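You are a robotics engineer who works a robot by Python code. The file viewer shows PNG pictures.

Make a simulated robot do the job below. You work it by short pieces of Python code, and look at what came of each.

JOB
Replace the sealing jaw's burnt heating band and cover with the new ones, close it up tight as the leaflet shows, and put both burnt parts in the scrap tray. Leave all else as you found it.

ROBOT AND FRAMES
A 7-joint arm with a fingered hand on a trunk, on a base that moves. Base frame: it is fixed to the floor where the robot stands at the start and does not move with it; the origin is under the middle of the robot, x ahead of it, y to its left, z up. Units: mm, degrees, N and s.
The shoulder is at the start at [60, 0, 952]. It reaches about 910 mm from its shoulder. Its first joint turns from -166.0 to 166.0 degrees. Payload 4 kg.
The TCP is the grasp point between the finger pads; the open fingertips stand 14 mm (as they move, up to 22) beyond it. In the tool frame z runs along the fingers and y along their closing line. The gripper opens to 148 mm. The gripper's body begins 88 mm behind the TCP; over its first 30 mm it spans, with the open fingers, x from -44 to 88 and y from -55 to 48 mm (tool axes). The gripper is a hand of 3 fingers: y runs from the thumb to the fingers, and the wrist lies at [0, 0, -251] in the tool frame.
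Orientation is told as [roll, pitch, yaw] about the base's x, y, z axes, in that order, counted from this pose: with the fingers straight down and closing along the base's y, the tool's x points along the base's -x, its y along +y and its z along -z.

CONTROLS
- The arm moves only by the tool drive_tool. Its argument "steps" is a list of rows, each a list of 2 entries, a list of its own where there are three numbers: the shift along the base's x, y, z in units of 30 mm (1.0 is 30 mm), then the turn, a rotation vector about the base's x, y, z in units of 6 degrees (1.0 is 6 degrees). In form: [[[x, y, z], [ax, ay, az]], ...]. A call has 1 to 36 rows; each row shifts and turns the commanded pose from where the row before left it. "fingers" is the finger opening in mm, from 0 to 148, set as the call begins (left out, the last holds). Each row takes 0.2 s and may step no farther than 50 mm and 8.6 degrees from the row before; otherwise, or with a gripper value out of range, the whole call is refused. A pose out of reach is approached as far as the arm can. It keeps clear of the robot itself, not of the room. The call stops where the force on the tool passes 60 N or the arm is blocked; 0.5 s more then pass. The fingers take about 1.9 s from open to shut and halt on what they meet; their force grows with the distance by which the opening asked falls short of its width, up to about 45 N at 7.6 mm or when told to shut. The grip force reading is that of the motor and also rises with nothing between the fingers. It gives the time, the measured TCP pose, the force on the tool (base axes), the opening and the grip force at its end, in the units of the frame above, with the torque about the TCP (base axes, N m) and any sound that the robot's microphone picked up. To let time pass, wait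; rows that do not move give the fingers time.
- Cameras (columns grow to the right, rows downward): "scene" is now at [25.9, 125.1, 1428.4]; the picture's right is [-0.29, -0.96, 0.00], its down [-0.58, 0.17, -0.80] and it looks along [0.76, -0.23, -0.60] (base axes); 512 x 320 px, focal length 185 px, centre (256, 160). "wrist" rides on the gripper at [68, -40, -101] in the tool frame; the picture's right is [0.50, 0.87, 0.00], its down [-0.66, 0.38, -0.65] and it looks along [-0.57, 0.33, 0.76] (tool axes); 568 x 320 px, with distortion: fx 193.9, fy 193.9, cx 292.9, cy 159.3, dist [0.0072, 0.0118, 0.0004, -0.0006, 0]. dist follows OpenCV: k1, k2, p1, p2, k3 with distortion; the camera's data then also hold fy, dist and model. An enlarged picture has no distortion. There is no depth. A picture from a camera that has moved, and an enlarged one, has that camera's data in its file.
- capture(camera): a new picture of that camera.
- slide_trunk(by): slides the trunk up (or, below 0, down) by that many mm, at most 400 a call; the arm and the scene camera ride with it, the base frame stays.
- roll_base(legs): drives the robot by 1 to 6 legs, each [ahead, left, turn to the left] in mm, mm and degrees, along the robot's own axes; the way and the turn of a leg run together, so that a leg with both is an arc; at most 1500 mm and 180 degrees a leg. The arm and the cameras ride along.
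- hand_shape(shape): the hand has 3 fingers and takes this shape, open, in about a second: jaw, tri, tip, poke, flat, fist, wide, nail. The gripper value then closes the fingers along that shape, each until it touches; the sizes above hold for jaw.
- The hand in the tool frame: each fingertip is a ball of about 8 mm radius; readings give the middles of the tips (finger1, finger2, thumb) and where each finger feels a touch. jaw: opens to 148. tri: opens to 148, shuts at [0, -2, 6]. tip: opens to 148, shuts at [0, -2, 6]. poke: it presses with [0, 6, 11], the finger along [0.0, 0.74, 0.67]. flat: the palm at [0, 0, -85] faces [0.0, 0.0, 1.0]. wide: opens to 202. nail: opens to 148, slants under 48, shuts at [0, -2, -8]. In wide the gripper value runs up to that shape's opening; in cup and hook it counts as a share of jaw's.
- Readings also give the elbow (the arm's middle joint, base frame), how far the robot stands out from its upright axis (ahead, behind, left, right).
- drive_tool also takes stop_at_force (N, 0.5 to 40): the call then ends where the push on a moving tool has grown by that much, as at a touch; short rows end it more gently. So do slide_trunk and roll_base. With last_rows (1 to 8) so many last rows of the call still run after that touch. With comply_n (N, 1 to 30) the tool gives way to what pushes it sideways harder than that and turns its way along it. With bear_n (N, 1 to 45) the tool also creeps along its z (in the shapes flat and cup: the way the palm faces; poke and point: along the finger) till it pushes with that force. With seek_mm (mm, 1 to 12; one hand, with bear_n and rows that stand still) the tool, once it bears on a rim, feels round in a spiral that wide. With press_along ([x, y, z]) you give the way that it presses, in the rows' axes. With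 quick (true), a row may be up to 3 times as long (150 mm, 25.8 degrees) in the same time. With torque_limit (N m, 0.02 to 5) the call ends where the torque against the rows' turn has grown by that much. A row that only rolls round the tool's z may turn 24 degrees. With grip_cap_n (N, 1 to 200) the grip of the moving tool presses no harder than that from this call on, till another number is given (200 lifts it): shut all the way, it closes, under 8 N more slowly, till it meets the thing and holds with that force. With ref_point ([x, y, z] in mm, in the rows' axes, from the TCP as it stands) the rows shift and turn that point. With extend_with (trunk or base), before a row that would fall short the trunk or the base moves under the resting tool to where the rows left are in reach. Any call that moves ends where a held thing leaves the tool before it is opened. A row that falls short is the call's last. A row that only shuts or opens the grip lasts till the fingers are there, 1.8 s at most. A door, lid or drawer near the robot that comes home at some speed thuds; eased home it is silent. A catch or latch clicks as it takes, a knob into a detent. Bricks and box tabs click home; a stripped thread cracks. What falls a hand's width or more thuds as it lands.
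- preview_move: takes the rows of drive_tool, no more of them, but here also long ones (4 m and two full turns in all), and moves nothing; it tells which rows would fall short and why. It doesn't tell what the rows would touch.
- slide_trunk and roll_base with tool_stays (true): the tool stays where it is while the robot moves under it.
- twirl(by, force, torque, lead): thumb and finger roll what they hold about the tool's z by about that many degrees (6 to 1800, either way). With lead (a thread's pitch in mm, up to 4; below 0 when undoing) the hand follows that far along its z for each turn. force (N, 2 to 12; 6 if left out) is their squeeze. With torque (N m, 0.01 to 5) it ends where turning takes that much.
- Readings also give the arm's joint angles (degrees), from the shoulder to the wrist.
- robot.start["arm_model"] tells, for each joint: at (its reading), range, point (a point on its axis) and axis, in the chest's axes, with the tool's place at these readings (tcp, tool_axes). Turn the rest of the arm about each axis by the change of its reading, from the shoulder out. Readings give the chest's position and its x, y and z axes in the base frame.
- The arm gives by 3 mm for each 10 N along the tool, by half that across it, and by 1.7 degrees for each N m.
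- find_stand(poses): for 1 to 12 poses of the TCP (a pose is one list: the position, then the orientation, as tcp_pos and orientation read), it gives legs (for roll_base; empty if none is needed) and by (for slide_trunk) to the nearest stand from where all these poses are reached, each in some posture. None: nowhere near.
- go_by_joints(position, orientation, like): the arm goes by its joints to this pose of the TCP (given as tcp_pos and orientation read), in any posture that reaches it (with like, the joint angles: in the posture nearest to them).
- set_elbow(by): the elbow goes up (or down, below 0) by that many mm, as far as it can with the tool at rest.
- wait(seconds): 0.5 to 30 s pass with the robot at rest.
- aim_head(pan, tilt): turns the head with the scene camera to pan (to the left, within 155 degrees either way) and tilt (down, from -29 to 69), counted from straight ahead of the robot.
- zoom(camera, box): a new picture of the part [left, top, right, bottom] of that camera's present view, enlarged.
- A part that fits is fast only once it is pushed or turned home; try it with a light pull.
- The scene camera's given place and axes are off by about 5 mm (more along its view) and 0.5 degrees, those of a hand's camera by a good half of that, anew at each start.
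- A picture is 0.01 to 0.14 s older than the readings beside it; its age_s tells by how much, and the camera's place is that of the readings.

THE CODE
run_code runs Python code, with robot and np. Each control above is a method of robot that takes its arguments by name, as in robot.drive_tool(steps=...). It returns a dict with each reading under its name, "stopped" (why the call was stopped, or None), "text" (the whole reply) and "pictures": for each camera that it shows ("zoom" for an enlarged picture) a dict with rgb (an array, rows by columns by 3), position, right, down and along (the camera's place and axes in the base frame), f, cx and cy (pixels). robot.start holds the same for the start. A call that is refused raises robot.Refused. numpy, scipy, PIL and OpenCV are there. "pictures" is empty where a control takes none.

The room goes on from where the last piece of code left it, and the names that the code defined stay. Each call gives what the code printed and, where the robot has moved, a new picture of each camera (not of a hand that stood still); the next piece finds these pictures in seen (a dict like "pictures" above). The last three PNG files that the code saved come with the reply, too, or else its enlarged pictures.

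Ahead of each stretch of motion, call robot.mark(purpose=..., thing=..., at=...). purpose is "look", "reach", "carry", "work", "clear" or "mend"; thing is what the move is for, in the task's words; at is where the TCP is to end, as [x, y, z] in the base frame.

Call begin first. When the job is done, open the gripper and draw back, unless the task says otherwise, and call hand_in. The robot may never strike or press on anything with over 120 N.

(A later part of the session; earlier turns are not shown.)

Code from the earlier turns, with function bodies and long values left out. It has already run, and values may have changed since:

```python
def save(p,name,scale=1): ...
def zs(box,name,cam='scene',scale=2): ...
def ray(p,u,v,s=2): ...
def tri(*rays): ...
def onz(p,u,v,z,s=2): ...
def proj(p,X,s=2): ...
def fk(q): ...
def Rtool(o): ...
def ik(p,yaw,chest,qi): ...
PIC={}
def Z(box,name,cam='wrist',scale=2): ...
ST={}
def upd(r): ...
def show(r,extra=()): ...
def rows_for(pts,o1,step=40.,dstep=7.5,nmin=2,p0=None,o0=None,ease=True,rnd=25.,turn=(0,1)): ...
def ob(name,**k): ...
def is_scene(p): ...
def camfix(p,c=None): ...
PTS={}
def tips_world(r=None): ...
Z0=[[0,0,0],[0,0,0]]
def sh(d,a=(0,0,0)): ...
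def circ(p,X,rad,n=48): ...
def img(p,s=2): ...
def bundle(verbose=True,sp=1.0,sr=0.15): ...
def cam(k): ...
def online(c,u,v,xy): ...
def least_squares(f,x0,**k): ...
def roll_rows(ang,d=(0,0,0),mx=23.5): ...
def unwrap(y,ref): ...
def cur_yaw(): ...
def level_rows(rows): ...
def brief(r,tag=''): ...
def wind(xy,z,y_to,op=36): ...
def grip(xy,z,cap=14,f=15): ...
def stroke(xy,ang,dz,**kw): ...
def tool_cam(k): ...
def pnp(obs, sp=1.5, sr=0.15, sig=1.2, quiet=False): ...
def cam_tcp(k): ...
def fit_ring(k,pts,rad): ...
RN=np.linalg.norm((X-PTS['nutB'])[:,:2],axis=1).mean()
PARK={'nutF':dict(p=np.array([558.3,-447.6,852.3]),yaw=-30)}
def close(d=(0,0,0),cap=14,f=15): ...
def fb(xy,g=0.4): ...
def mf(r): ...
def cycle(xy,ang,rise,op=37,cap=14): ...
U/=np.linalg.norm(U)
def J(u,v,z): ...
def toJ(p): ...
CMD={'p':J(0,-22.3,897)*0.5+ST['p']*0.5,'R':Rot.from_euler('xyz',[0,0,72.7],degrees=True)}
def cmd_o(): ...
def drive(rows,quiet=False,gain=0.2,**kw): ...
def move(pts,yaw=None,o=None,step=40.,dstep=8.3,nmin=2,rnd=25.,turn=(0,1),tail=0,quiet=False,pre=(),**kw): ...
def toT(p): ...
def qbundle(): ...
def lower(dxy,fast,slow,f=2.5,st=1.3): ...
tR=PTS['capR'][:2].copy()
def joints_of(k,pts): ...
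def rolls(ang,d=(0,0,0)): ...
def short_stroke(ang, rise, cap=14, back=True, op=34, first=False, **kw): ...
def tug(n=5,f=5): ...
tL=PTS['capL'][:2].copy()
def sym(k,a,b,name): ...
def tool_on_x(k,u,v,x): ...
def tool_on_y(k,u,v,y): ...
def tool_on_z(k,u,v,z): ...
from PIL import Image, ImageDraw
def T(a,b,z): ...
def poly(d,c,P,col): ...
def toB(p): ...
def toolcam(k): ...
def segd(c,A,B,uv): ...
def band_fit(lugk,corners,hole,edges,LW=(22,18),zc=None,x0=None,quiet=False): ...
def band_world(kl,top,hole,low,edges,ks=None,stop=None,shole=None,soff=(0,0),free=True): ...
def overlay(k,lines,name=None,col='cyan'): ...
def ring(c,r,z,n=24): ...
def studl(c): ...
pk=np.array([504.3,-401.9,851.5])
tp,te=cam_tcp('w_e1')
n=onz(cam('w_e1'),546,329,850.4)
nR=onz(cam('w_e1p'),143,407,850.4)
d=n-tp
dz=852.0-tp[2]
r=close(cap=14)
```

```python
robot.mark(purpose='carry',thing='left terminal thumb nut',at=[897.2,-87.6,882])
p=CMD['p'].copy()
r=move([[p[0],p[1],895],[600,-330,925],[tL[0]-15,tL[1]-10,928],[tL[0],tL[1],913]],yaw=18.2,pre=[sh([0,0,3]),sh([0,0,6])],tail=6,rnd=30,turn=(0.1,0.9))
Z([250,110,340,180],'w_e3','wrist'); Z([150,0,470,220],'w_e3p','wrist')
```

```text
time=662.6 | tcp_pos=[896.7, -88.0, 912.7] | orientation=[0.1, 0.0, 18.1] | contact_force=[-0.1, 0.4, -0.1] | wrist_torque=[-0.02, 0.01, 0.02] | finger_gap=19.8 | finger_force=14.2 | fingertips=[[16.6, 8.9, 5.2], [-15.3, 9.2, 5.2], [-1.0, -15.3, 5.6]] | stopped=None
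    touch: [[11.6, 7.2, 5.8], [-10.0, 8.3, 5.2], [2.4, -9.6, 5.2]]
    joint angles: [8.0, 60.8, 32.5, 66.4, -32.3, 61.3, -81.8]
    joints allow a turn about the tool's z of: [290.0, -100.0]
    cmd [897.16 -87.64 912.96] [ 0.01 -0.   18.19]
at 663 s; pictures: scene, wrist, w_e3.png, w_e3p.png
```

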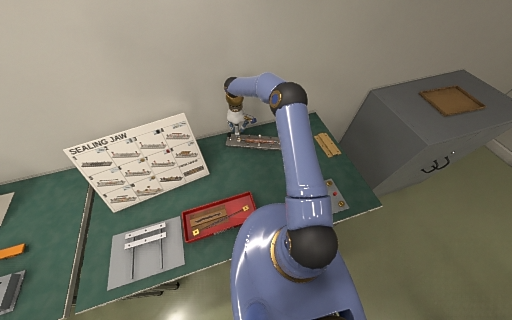

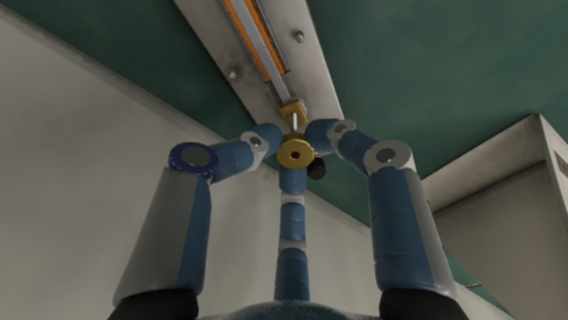

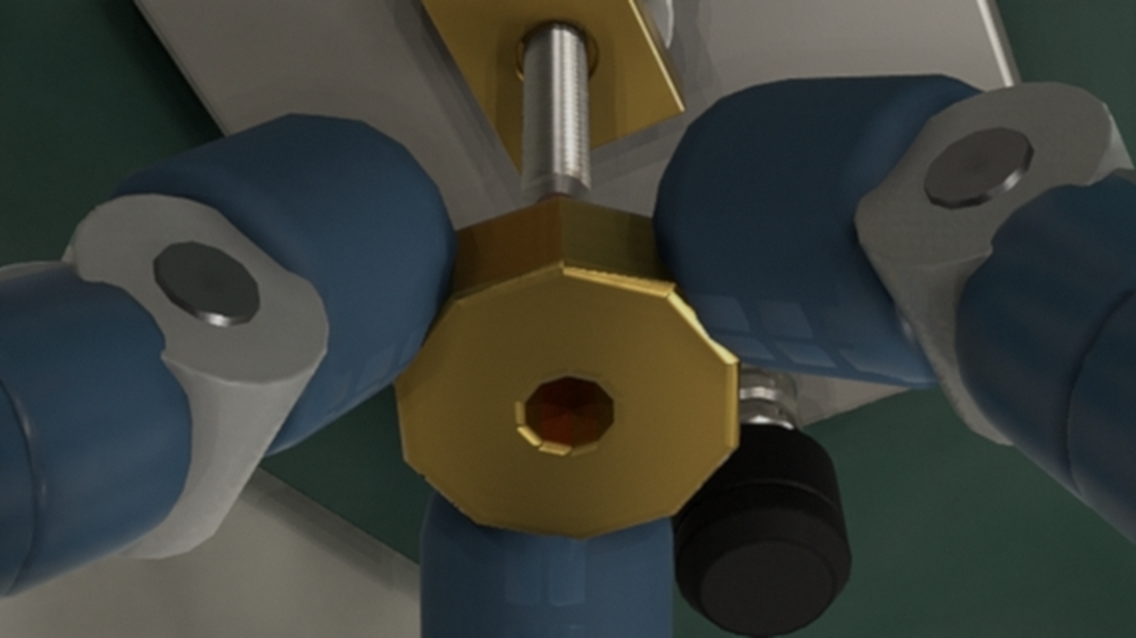

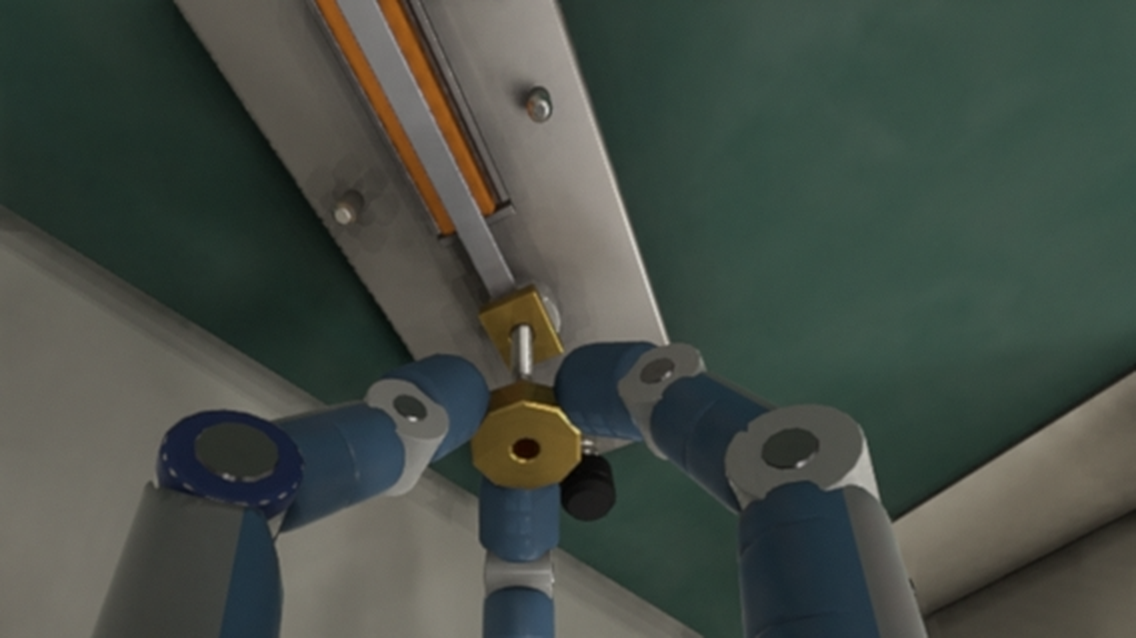

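```python
pnp([('w_e3p',(541,108),'pinFL'),('w_e3p',(343,214),'pinBL'),('w_e3',(556,54),np.r_[tL,859.6])])
tp,te=cam_tcp('w_e3'); print(tp,te)
ringp=[(562,264),(672,286),(738,362),(738,447),(678,512),(578,538),(477,523),(405,459),(396,378),(453,299)]
n,res=fit_ring('w_e3',ringp,RN); print(n,res.round(2))
print('bore',onz(cam('w_e3'),566,416,n[2]))
print('stud',onz(cam('w_e3'),557,197,884.8), online(cam('w_e3'),557,197,tL), tL)
overlay('w_e3',[ring(tL,3,884.8),ring(tL,3,859.6),ring(n,RN,n[2]),ring(n,RN,n[2]-8)])
```

```text
pose fix [ 1.54 -0.26  0.63] [ 0.02 -0.05 -0.11] res [ 1.22 -0.7   0.98  0.16 -0.94  0.29]
[898.11 -88.68 913.59] [-0.06 -0.01 18.06]
[896.89 -86.69 912.2 ] [ 0.04  0.19 -0.18  0.01  0.08 -0.2   0.2   0.07 -0.16 -0.05]
bore [897.36 -86.52 912.2 ]
stud [897.   -87.76 884.8 ] [897.2  -87.54 884.33] [897.24 -87.58]
at 663 s; pictures: w_e3o.png
```

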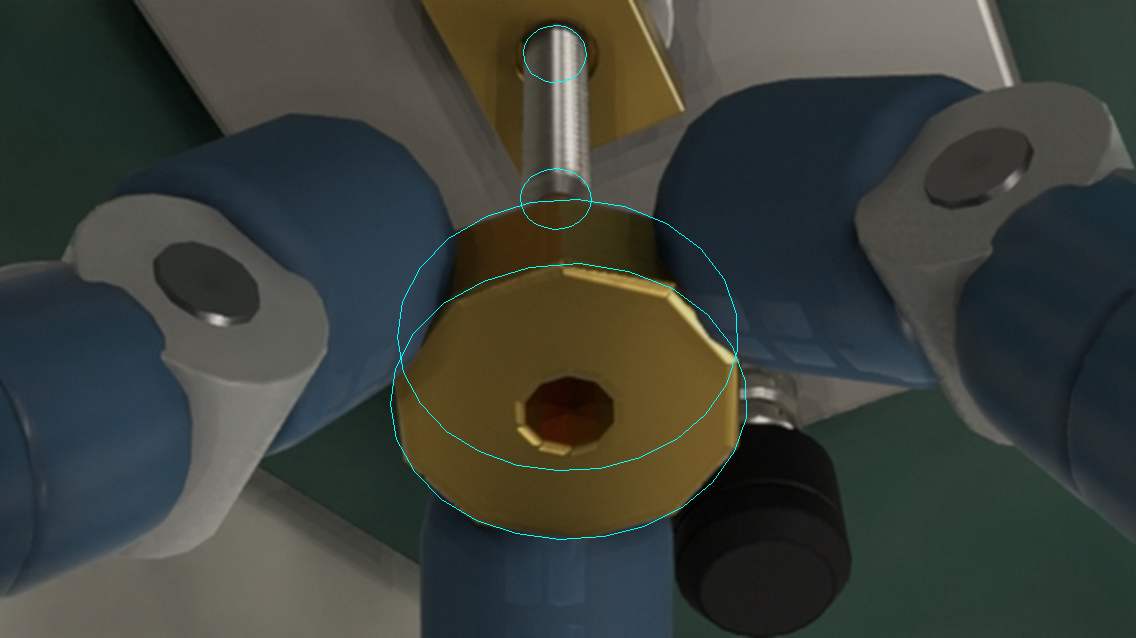

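```python
rows=[sh([0.25,-0.9,-3.5]),sh([0,0,-3.5])]+[sh([0,0,-1.5])]*4+[sh([0,0,-3])]*5+[sh([0,0,-1.2])]*6+[Z0]
r=drive(rows,stop_at_force=4)
Z([250,110,340,180],'w_e4','wrist')
```

```text
time=666.6 | tcp_pos=[898.0, -88.9, 881.4] | orientation=[0.1, 0.0, 18.1] | contact_force=[-0.8, 0.7, 0.2] | wrist_torque=[-0.02, 0.03, -0.03] | finger_gap=19.7 | finger_force=14.1 | fingertips=[[16.0, 10.4, 4.9], [-15.3, 9.2, 5.2], [-1.0, -15.3, 5.6]] | stopped=stopped in row 17: the force on the tool changed by as much as was asked; the commanded pose now lies on the row's line, as far along as the tool got
    touch: [[11.2, 7.7, 5.3], [-9.8, 8.2, 5.0], [2.0, -10.1, 5.7]]
    joint angles: [7.5, 63.9, 31.3, 66.2, -33.1, 58.4, -81.5]
    joints allow a turn about the tool's z of: [290.0, -100.0]
    stopped in row 17: the force on the tool changed by as much as was asked; the commanded pose now lies on the row's line, as far along as the tool got
    cmd [898.  -88.9 881.4] [ 0.01 -0.   18.19]
at 667 s; pictures: scene, wrist, w_e4.png
```

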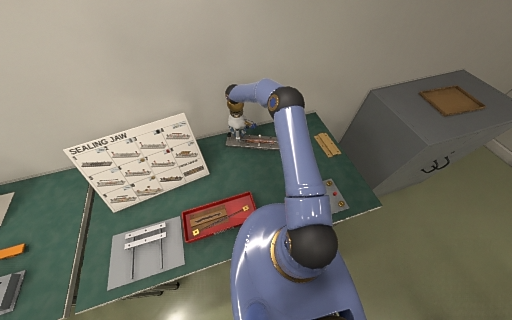

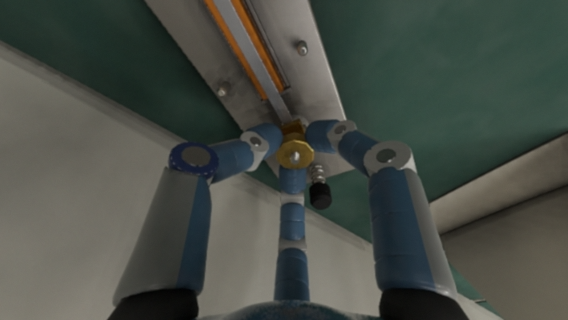

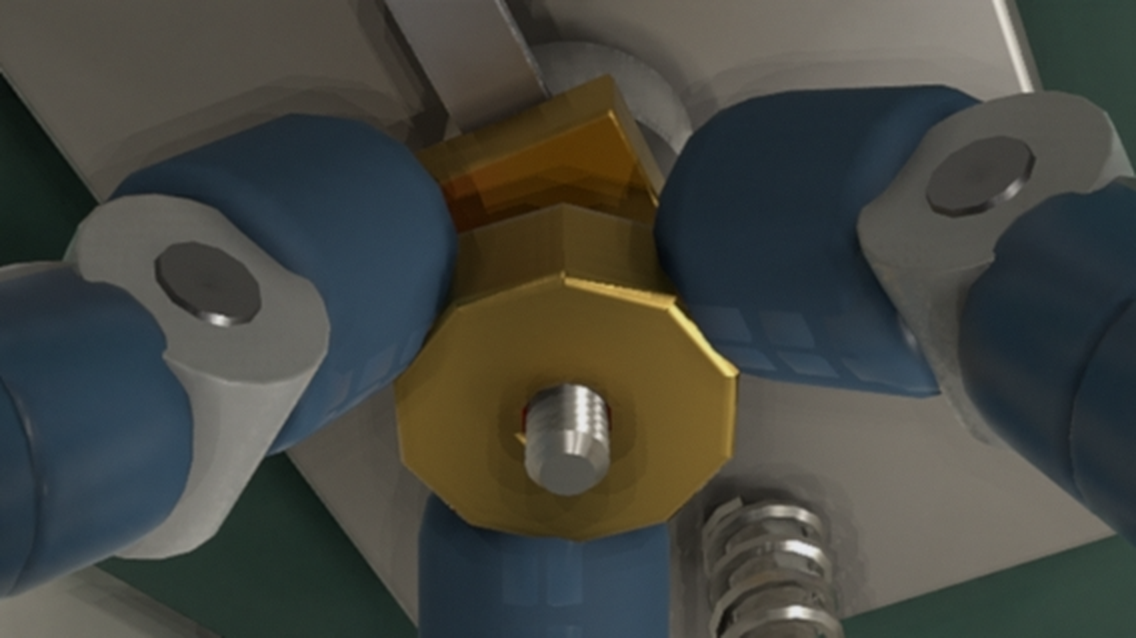

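```python
robot.mark(purpose='work',thing='left terminal thumb nut',at=[897.5,-88.3,877.5])
r=drive([sh([-0.3,0.3,-0.6])]+rolls(-70,[0,0,-0.2]),quiet=True,gain=0.1,torque_limit=0.25); brief(r)
for i in range(5):
    r=short_stroke(-70,-0.2,torque_limit=0.25)
    if r['stopped']: break
print(CMD['p'],cmd_o())
Z([250,110,340,180],'w_e5','wrist')
```

```text
t 668.1 p [897.4 -87.8 879.9] o [ -0.3   0.2 -52.4] F [-4.6 -0.8  2.4] Tz 0.01 gap 20.2 13.9  []
t 673.3 p [897.1 -88.7 879.1] yaw -51.7 Fg [-0.31  0.58  0.03] F [-3.   2.3  0.5] Tz 0.03 gap 23.1 23.1 ff 14.0  
t 678.9 p [896.9 -86.8 879.5] yaw -52.2 Fg [-0.82  0.64  0.05] F [-2.6  0.6 -0.4] Tz 0.03 gap 22.9 22.7 ff 13.9  
t 684.0 p [896.  -87.5 879. ] yaw -51.9 Fg [-0.99  0.51  0.18] F [-3.6  3.2 -0.8] Tz 0.03 gap 21.6 22.2 ff 13.7  
t 690.4 p [896.4 -88.3 878.3] yaw -52.0 Fg [0.01 0.42 0.17] F [-3.9  0.4  0.8] Tz 0.05 gap 22.1 22.1 ff 14.3  
t 695.4 p [896.2 -87.4 878.4] yaw -52.3 Fg [-0.61  0.24  0.05] F [-2.8  2.6  0.3] Tz 0.03 gap 22.0 22.0 ff 13.4  
[897.31 -88.44 879.19] [  0.03   0.05 -51.85]
at 695 s; pictures: scene, wrist, w_e5.png
```

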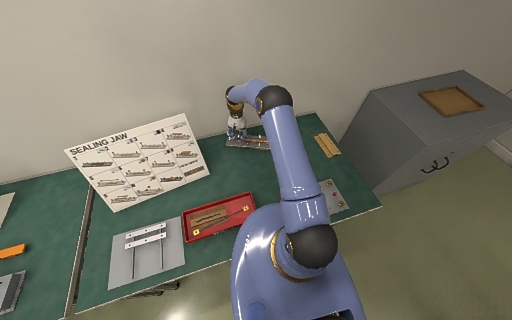

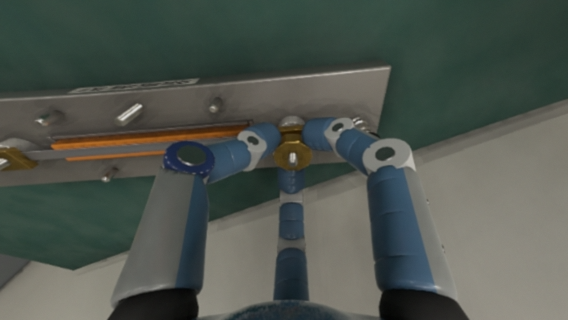

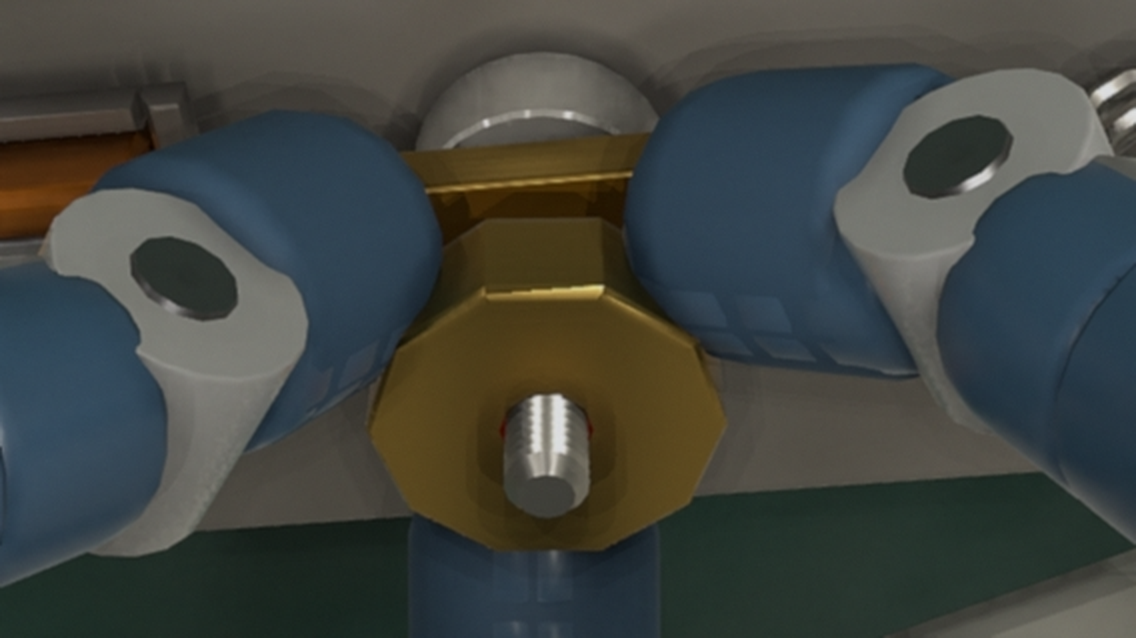

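```python
for i in range(20):
    r=short_stroke(-70,-0.1,torque_limit=0.25)
    if r['stopped'] or abs(r['wrist_torque'][2])>0.15: break
print(i,CMD['p'],cmd_o())
Z([250,110,340,180],'w_e6','wrist')
```

```text
t 701.6 p [897.1 -88.6 878.4] yaw -52.1 Fg [-0.75  0.65  0.34] F [-4.4  0.7 -0.5] Tz 0.06 gap 22.7 22.7 ff 13.9  
t 706.5 p [895.9 -87.1 877.7] yaw -52.3 Fg [-0.21  0.09  0.34] F [-4.4  0.1  0.1] Tz 0.01 gap 21.6 22.0 ff 13.5  
t 712.2 p [897.9 -89.  878.1] yaw -51.8 Fg [0.4  0.76 0.29] F [-1.2 -0.7 -0.8] Tz 0.03 gap 21.8 21.6 ff 9.6  
t 717.2 p [894.7 -88.1 877.8] yaw -51.8 Fg [-0.73  0.23 -0.05] F [-4.   0.4  0.4] Tz 0.01 gap 22.1 22.0 ff 13.9  
t 723.5 p [898.7 -88.4 877.9] yaw -52.3 Fg [-0.28  0.19  0.17] F [-1.8 -0.8 -0.6] Tz 0.06 gap 23.4 23.5 ff 12.7  
t 728.5 p [896.3 -88.7 878.4] yaw -52.1 Fg [-0.57  0.08  0.34] F [-3.4  1.1  0.5] Tz 0.04 gap 23.7 23.1 ff 14.2  
t 733.5 p [897.2 -88.3 878.9] yaw -51.9 Fg [-0.29  0.64  0.07] F [-0.3 -0.9 -0.8] Tz 0.02 gap 23.0 22.9 ff 13.9  
t 738.2 p [896.8 -88.  878.4] yaw -52.0 Fg [0.11 0.46 0.21] F [-3.9  1.1  0.1] Tz 0.04 gap 21.8 21.9 ff 14.2  
t 743.4 p [897.2 -87.9 879. ] yaw -52.3 Fg [0.11 0.62 0.18] F [-4.1 -0.2 -0.3] Tz -0.01 gap 22.9 22.0 ff 13.8  
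t 748.3 p [896.2 -87.5 879.2] yaw -52.1 Fg [-0.14 -0.06  0.22] F [-7.   0.3 -0.4] Tz -0.01 gap 21.2 21.1 ff 13.8  
t 754.4 p [896.7 -89.5 878.7] yaw -51.8 Fg [-0.22  0.41  0.13] F [-1.4  0.8  0.7] Tz 0.03 gap 22.8 22.9 ff 12.2  
t 759.2 p [896.9 -88.7 879.2] yaw -52.1 Fg [-0.11  0.17 -0.07] F [-4.   3.6 -1.1] Tz 0.02 gap 22.5 22.5 ff 13.9  
t 764.9 p [897.2 -89.2 878.2] yaw -52.4 Fg [-0.11  0.21  0.04] F [-2.8  0.1  0.2] Tz 0.04 gap 21.9 21.5 ff 13.9  
t 769.7 p [895.5 -88.1 877.6] yaw -52.1 Fg [-0.51  0.59 -0.06] F [-5.1  0.7  0. ] Tz 0.03 gap 22.5 23.2 ff 14.1  
t 775.4 p [897.3 -88.1 878.9] yaw -52.3 Fg [-0.53  0.72  0.24] F [-3.9  0.5  0.1] Tz 0.03 gap 22.1 23.1 ff 14.1  
t 780.3 p [897.  -88.6 878.1] yaw -51.9 Fg [-0.7   0.23  0.33] F [-4.   2.2  0.1] Tz 0.12 gap 22.1 21.4 ff 14.7  
t 786.0 p [896.3 -87.6 876.9] yaw -51.5 Fg [-0.08  0.59 -0.05] F [-2.3  2.2  0.4] Tz 0.25 gap 23.2 23.1 ff 13.5 stopped in row 4: the torque grew by the amount asked; the commanded pose is now the measured one 
16 [896.3 -87.6 876.9] [  0.06   0.06 -51.5 ]
at 786 s; pictures: scene, wrist, w_e6.png
```

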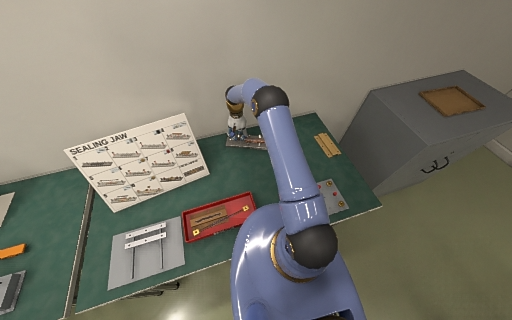

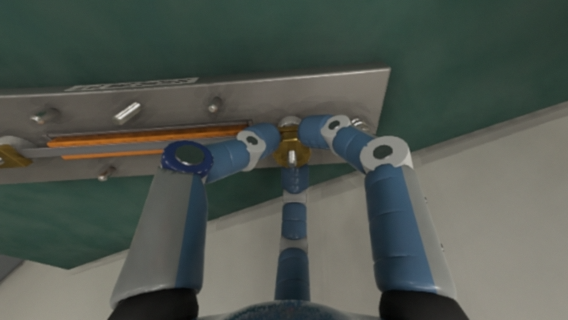

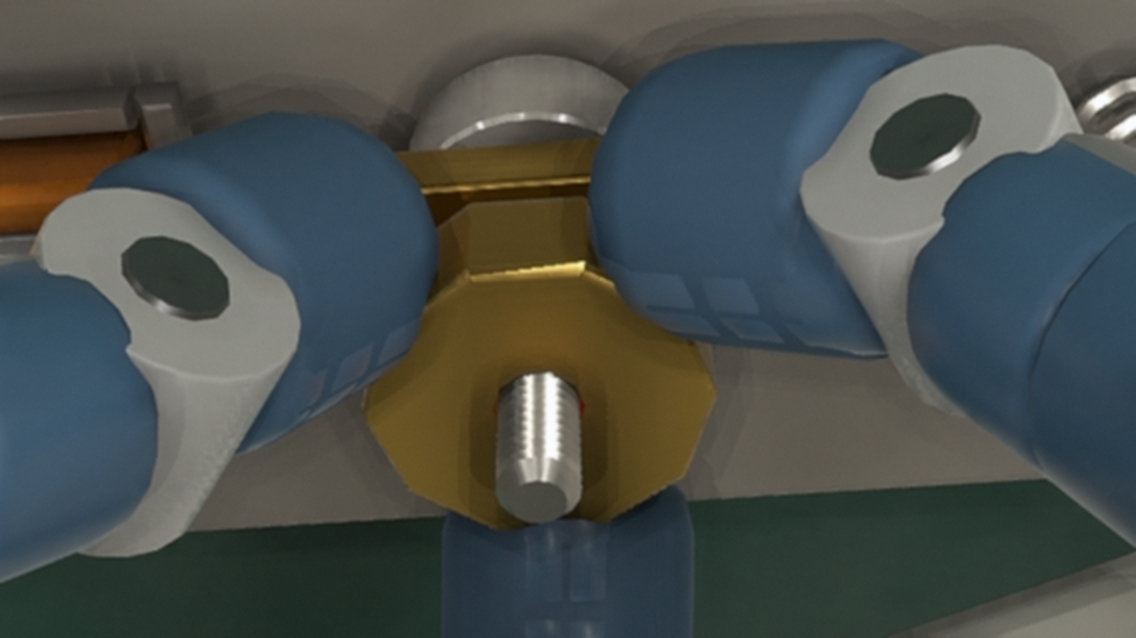

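```python
CMD['p']=np.array([897.2,-88.4,877.6]); d0=CMD['p']-ST['p']; CMD['p']=ST['p'].copy()
r=drive([sh(d0)]+rolls(69.7),fingers=34,quiet=True,gain=0.1)
Z([250,110,340,180],'w_e7','wrist')
r=drive([Z0,Z0,Z0],fingers=12,grip_cap_n=26,quiet=True,gain=0.1); brief(r,'grip')
r=drive([sh([0,0,0],[0,0,-5])]*12+[Z0,Z0],torque_limit=0.45)
Z([250,110,340,180],'w_e8','wrist')
def nut_ang(k,pts,c,z):
    a=[np.degrees(np.arctan2(*(onz(cam(k),u,v,z)[:2]-c)[::-1]))%36 for u,v in pts]; return np.round(a,1)
```

```text
grip t 789.3 p [896.9 -90.2 880.3] o [ 0.   0.4 18. ] F [-0.48  0.31  0.16] Tz 0.01 gap 23.5 25.8  []
time=793.1 | tcp_pos=[895.1, -87.4, 879.1] | orientation=[-0.1, 0.3, -32.4] | contact_force=[-4.6, -0.2, 0.2] | wrist_torque=[-0.04, -0.04, 0.49] | finger_gap=24.5 | finger_force=26.1 | fingertips=[[16.5, 3.0, 4.5], [-14.6, 11.1, 4.9], [0.1, -16.7, 3.9]] | stopped=stopped in row 11: the torque grew by the amount asked; the commanded pose is now the measured one
    touch: [[10.7, 2.9, 3.7], [-12.1, 6.8, 4.9], [-0.3, -11.1, 3.8]]
    joint angles: [-1.4, 60.9, 14.0, 66.3, -15.0, 54.8, -40.3]
    joints allow a turn about the tool's z of: [240.0, -150.0]
    stopped in row 11: the torque grew by the amount asked; the commanded pose is now the measured one
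    cmd [895.1 -87.4 879.1] [  0.03   0.11 -32.4 ]
at 793 s; pictures: scene, wrist, w_e7.png, w_e8.png
```

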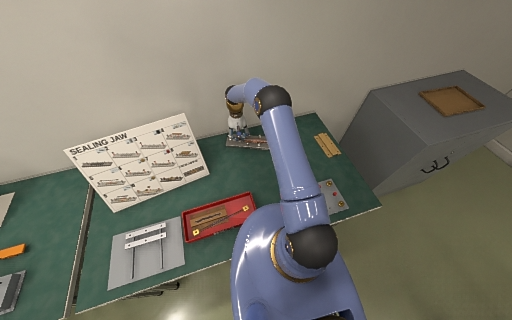

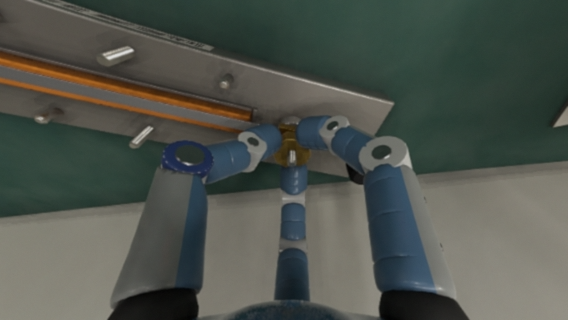

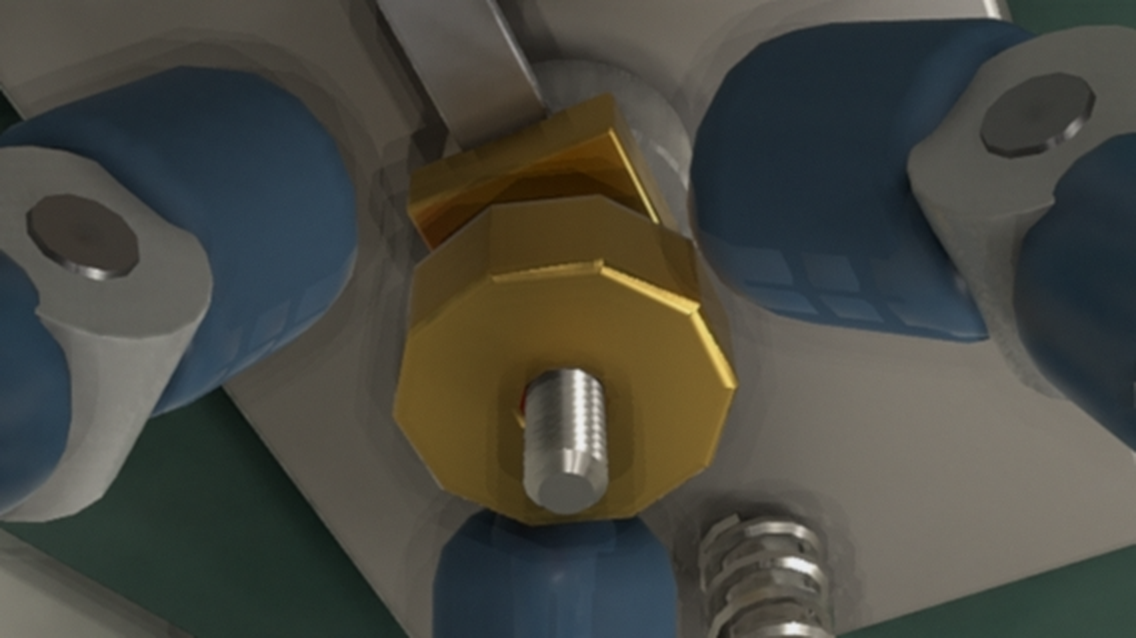

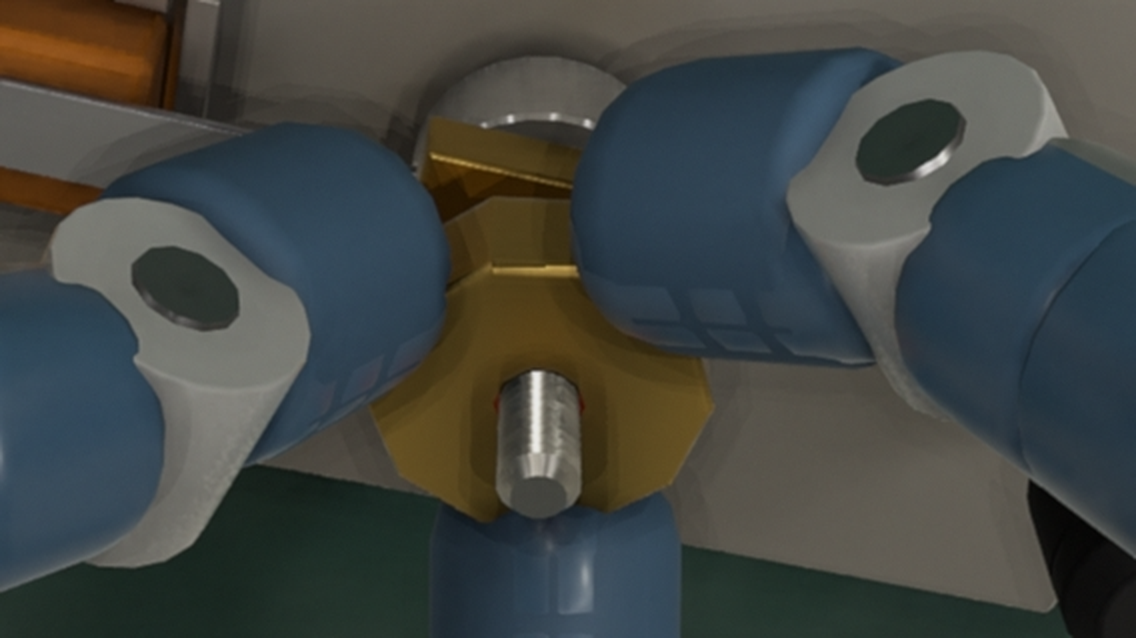

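```python
def nut_fit(k,pts):
    n,res=fit_ring(k,pts,RN); return n,nut_ang(k,pts,n[:2],n[2]),res.round(2)
for k,pts,tip in [('w_e6',[(469,273),(586,263),(717,390),(684,478),(607,521),(409,490),(365,414)],(546,500)),('w_e7',[(492,275),(600,261),(697,304),(738,386),(711,462),(636,517),(531,525),(442,488),(393,414)],(566,492)),('w_e8',[(492,267),(715,403),(670,484),(485,523),(399,474),(370,406)],(539,497))]:
    n,a,res=nut_fit(k,pts); s=online(cam(k),*tip,n); print(k,n,a,res,'protr',s[2]-n[2])
W=Image.new('RGB',(3*512,2*320))
for i,k in enumerate(['w55_b','w56_a','w57_a','w58_a','w50_a','w51_a']):
    im=Image.fromarray(PIC[k]['rgb']).resize((512,320)); ImageDraw.Draw(im).text((5,5),k,fill='yellow'); W.paste(im,((i%3)*512,(i//3)*320))
W.save('tile.png')
```

```text
w_e6 [897.58 -88.06 874.9 ] [ 0.6 36.   2.4 34.9  2.1 35.8 35.7] [-0.16  0.09  0.04  0.11 -0.24  0.14  0.01] protr 10.363400063477343
w_e7 [897.58 -86.12 875.55] [ 0.4  1.5  1.9  0.7  2.1  1.8 36.  35.8 34.9] [-0.19  0.06  0.11  0.02 -0.15  0.11 -0.06 -0.03  0.13] protr 10.133561905074544
w_e8 [898.77 -87.44 874.45] [12.7 16.  12.8 13.  11.5 16. ] [-0.02  0.11 -0.12 -0.    0.12 -0.08] protr 10.418325750410531
at 793 s; pictures: tile.png
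```

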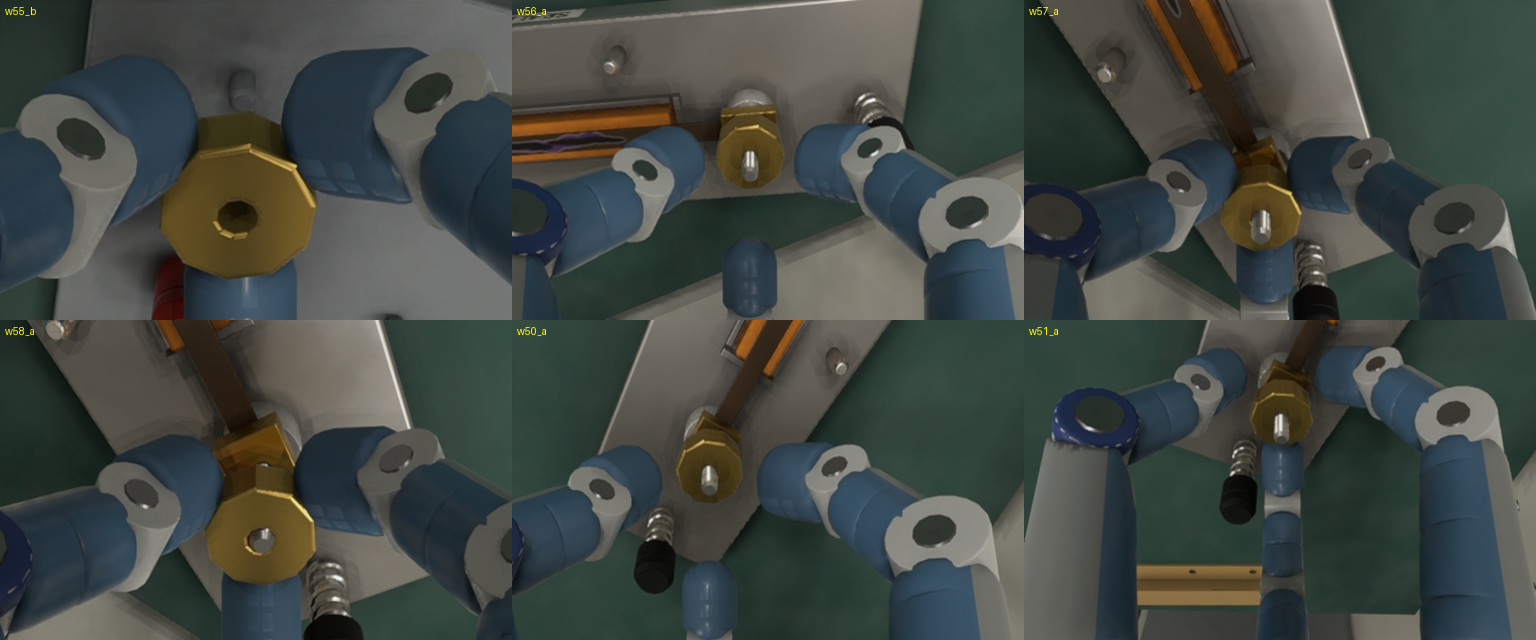

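```python
W=Image.new('RGB',(1400,700))
boxes={'w56_a':(230,80,300,200),'w50_a':(185,105,255,195)}
for i,k in enumerate(['w56_a','w50_a']):
    rgb=PIC[k]['rgb']; print(rgb.shape)
    cx,cy=((238/512*568,152/320*320),(197/512*568,148))[i]
    x0,y0=int(cx-50),int(cy-50); print(k,x0,y0)
    W.paste(Image.fromarray(rgb).crop((x0,y0,x0+100,y0+100)).resize((700,700),Image.BICUBIC),(i*700,0))
W.save('tile.png')
```

```text
(319, 568, 3)
w56_a 214 102
(319, 568, 3)
w50_a 168 98
at 793 s; pictures: tile.png
```

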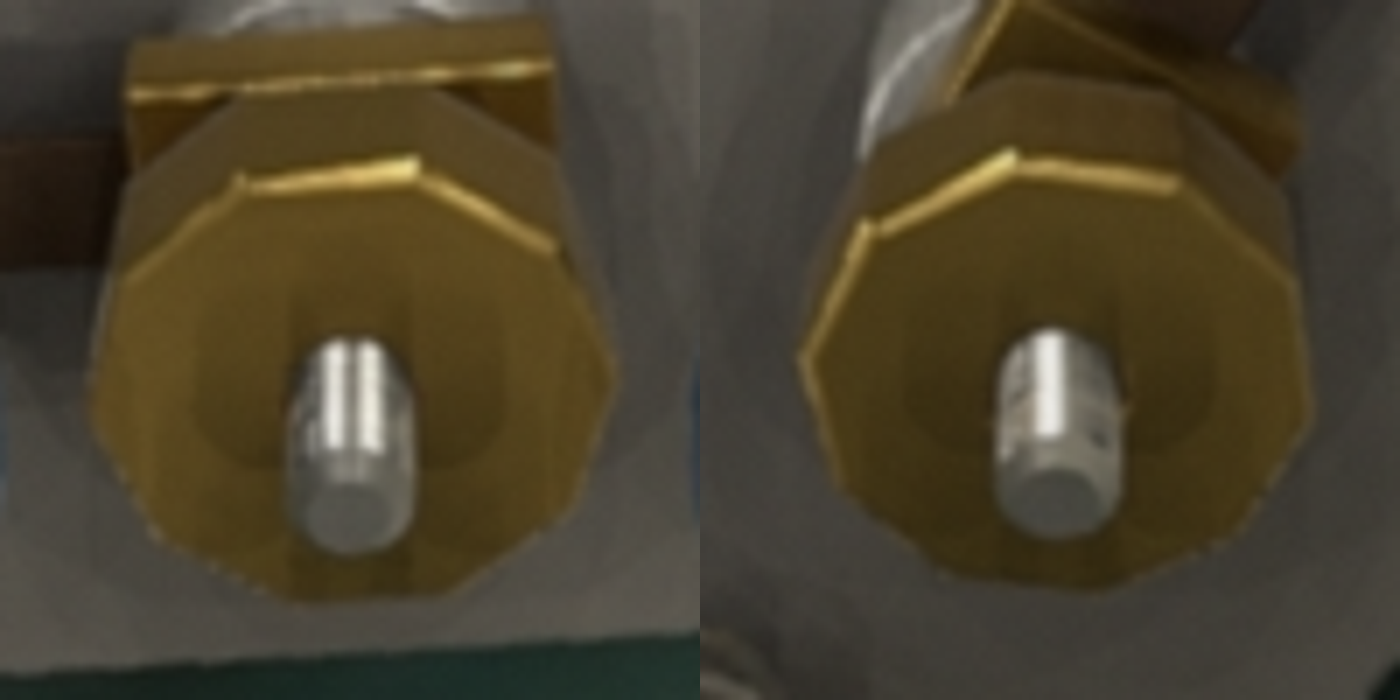

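```python
robot.mark(purpose='clear',thing='left terminal thumb nut',at=[897,-88,915])
p=CMD['p'].copy()
r=drive([sh([1.5,-0.8,0],[0,0,4]),Z0,sh([0,0,4]),sh([0,0,10])],fingers=32,grip_cap_n=14,quiet=True,gain=0)
pk=np.array([459.9,-457.1,852])
robot.mark(purpose='reach',thing='right terminal thumb nut',at=pk.tolist())
r=move([[895,-92,922],[640,-340,922],[pk[0]+10,pk[1],905],[pk[0],pk[1],873]],yaw=-10,tail=6,rnd=40,turn=(0.1,0.8))
Z([225,75,365,195],'w_f1','wrist'); Z([150,0,470,180],'w_f1p','wrist'); Z([225,120,275,155],'s_f1','scene')
```

```text
time=799.3 | tcp_pos=[462.3, -457.3, 874.5] | orientation=[-0.2, -0.1, -10.8] | contact_force=[0.6, -1.2, 0.6] | wrist_torque=[0.01, 0.06, 0.03] | finger_gap=31.2 | finger_force=0.1 | fingertips=[[19.9, 11.9, 5.9], [-20.9, 12.6, 6.3], [-0.6, -23.7, 6.3]] | stopped=None
    joint angles: [73.9, 30.7, 13.2, 135.8, -25.9, 15.6, -116.5]
    joints allow a turn about the tool's z of: [360.0, -100.0]
    cmd [ 460.26 -457.13  873.23] [ -0.03  -0.01 -10.12]
at 799 s; pictures: scene, wrist, w_f1.png, w_f1p.png, s_f1.png
```

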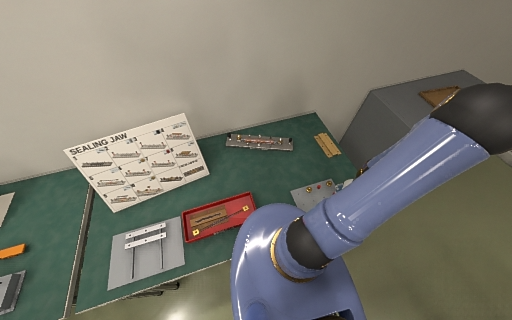

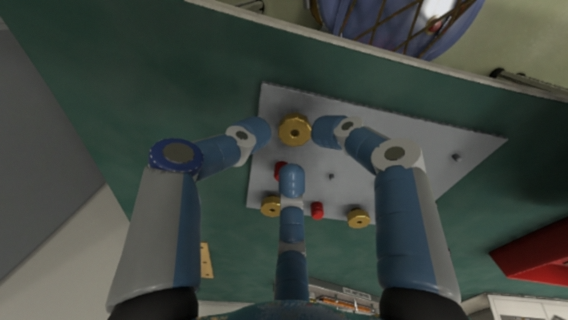

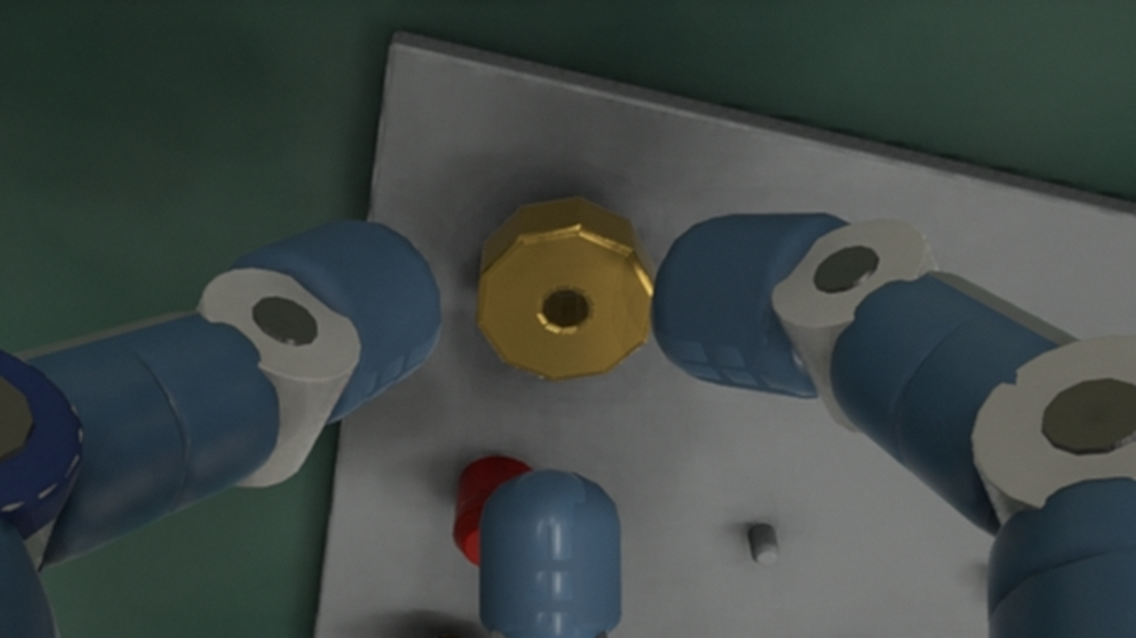

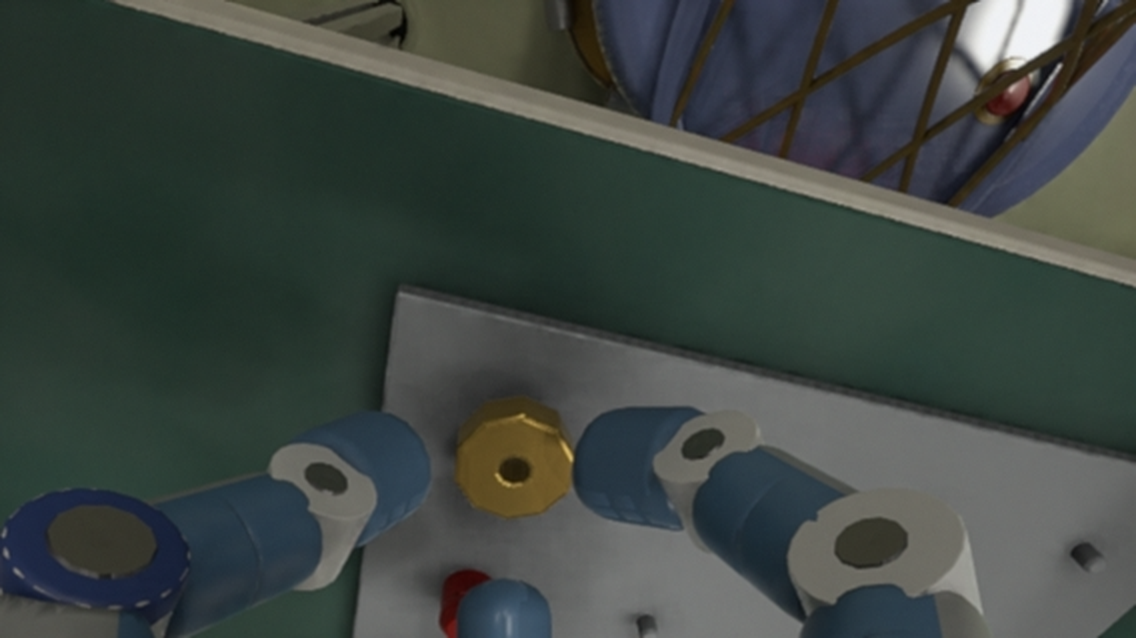

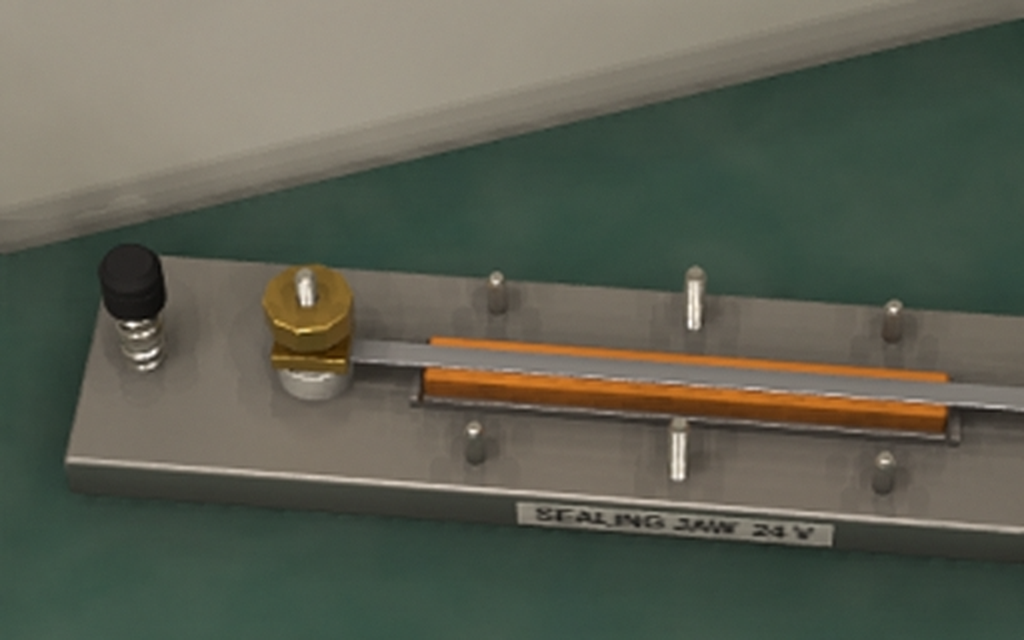

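```python
tp,te=cam_tcp('w_f1'); n,res=fit_ring('w_f1',[(579,226),(632,251),(655,297),(648,342),(609,373),(555,379),(506,361),(478,320),(484,272),(521,237)],RN); print(tp,n,res.round(2),onz(cam('w_f1'),566,310,850.4))
d=np.array([459.5,-457.0])-CMD['p'][:2]
r=lower(d,CMD['p'][2]-852.3-4,4,f=4)
r=close(cap=14); show(r)
Z([250,110,340,180],'w_f2','wrist')
```

```text
[ 462.66 -458.45  873.5 ] [ 461.81 -456.41  846.72] [ 0.19 -0.16 -0.36  0.32  0.21 -0.22 -0.04 -0.03  0.02  0.05] [ 459.88 -457.24  850.4 ]
time=801.2 | tcp_pos=[459.7, -457.5, 854.1] | orientation=[-0.2, -0.1, -10.8] | contact_force=[0.2, -0.4, 0.2] | wrist_torque=[0.02, -0.02, -0.02] | finger_gap=31.2 | finger_force=0.0 | fingertips=[[19.9, 11.9, 5.9], [-20.9, 12.6, 6.3], [-0.6, -23.7, 6.3]] | stopped=None
    joint angles: [71.1, 34.2, 9.8, 135.5, -27.7, 12.0, -114.8]
    joints allow a turn about the tool's z of: [360.0, -100.0]
    cmd [ 459.54 -457.1   852.66] [ -0.06  -0.03 -10.26]
time=803.1 | tcp_pos=[459.3, -457.8, 853.8] | orientation=[-0.1, -0.1, -10.8] | contact_force=[-1.3, 2.2, -0.5] | wrist_torque=[0.04, 0.0, 0.01] | finger_gap=22.1 | finger_force=14.7 | fingertips=[[16.0, 9.1, 5.6], [-14.2, 9.0, 6.1], [0.3, -17.5, 5.1]] | stopped=None
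    mean force: [-0.53, 1.31, 0.11]
    touch: [[11.1, 7.4, 5.0], [-11.5, 5.7, 5.5], [-1.1, -11.9, 4.3]]
    joint angles: [71.3, 34.3, 9.8, 135.4, -27.8, 12.0, -114.9]
    joints allow a turn about the tool's z of: [360.0, -100.0]
at 803 s; pictures: scene, wrist, w_f2.png
```

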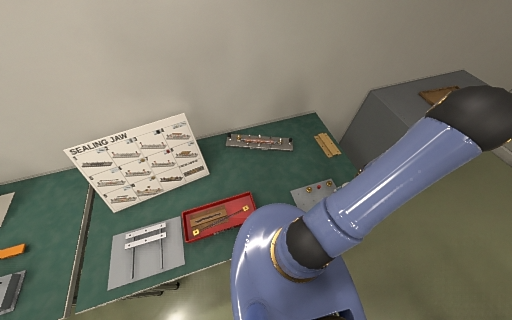

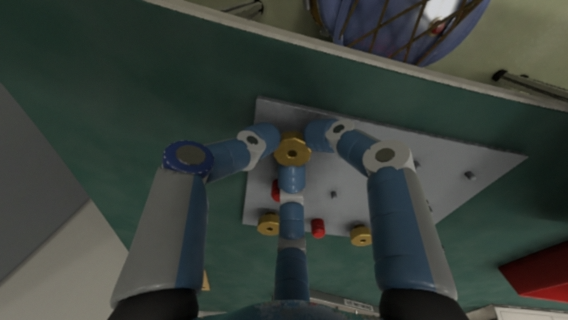

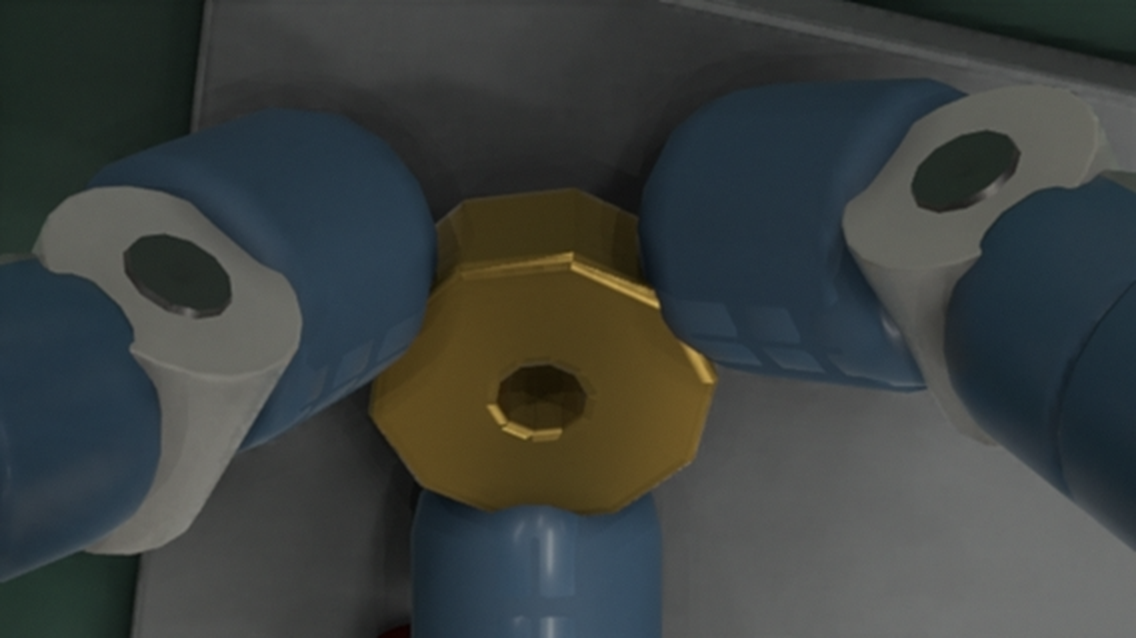

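```python
robot.mark(purpose='carry',thing='right terminal thumb nut',at=[833,-293.6,883])
p=CMD['p'].copy()
r=move([[p[0],p[1],897],[600,-410,925],[tR[0]-15,tR[1]-8,928],[tR[0],tR[1],914]],yaw=-41.5,pre=[sh([0,0.5,3]),sh([0,0,6])],tail=6,rnd=30,turn=(0.1,0.9))
Z([250,110,340,180],'w_f3','wrist'); Z([150,0,470,220],'w_f3p','wrist')
```

```text
time=807.5 | tcp_pos=[833.9, -293.6, 915.3] | orientation=[-0.2, 0.0, -42.1] | contact_force=[0.2, 0.0, -0.2] | wrist_torque=[-0.02, -0.03, 0.0] | finger_gap=22.6 | finger_force=10.2 | fingertips=[[14.5, 9.3, 5.2], [-16.4, 9.0, 4.8], [0.3, -17.5, 5.1]] | stopped=None
    touch: [[9.2, 8.1, 5.0], [-11.5, 6.0, 5.6], [-2.2, -12.3, 5.0]]
    joint angles: [20.6, 47.7, 12.3, 85.6, -12.5, 48.1, -51.5]
    joints allow a turn about the tool's z of: [270.0, -150.0]
    cmd [ 833.12 -293.6   914.19] [ -0.03   0.   -41.59]
at 807 s; pictures: scene, wrist, w_f3.png, w_f3p.png
```

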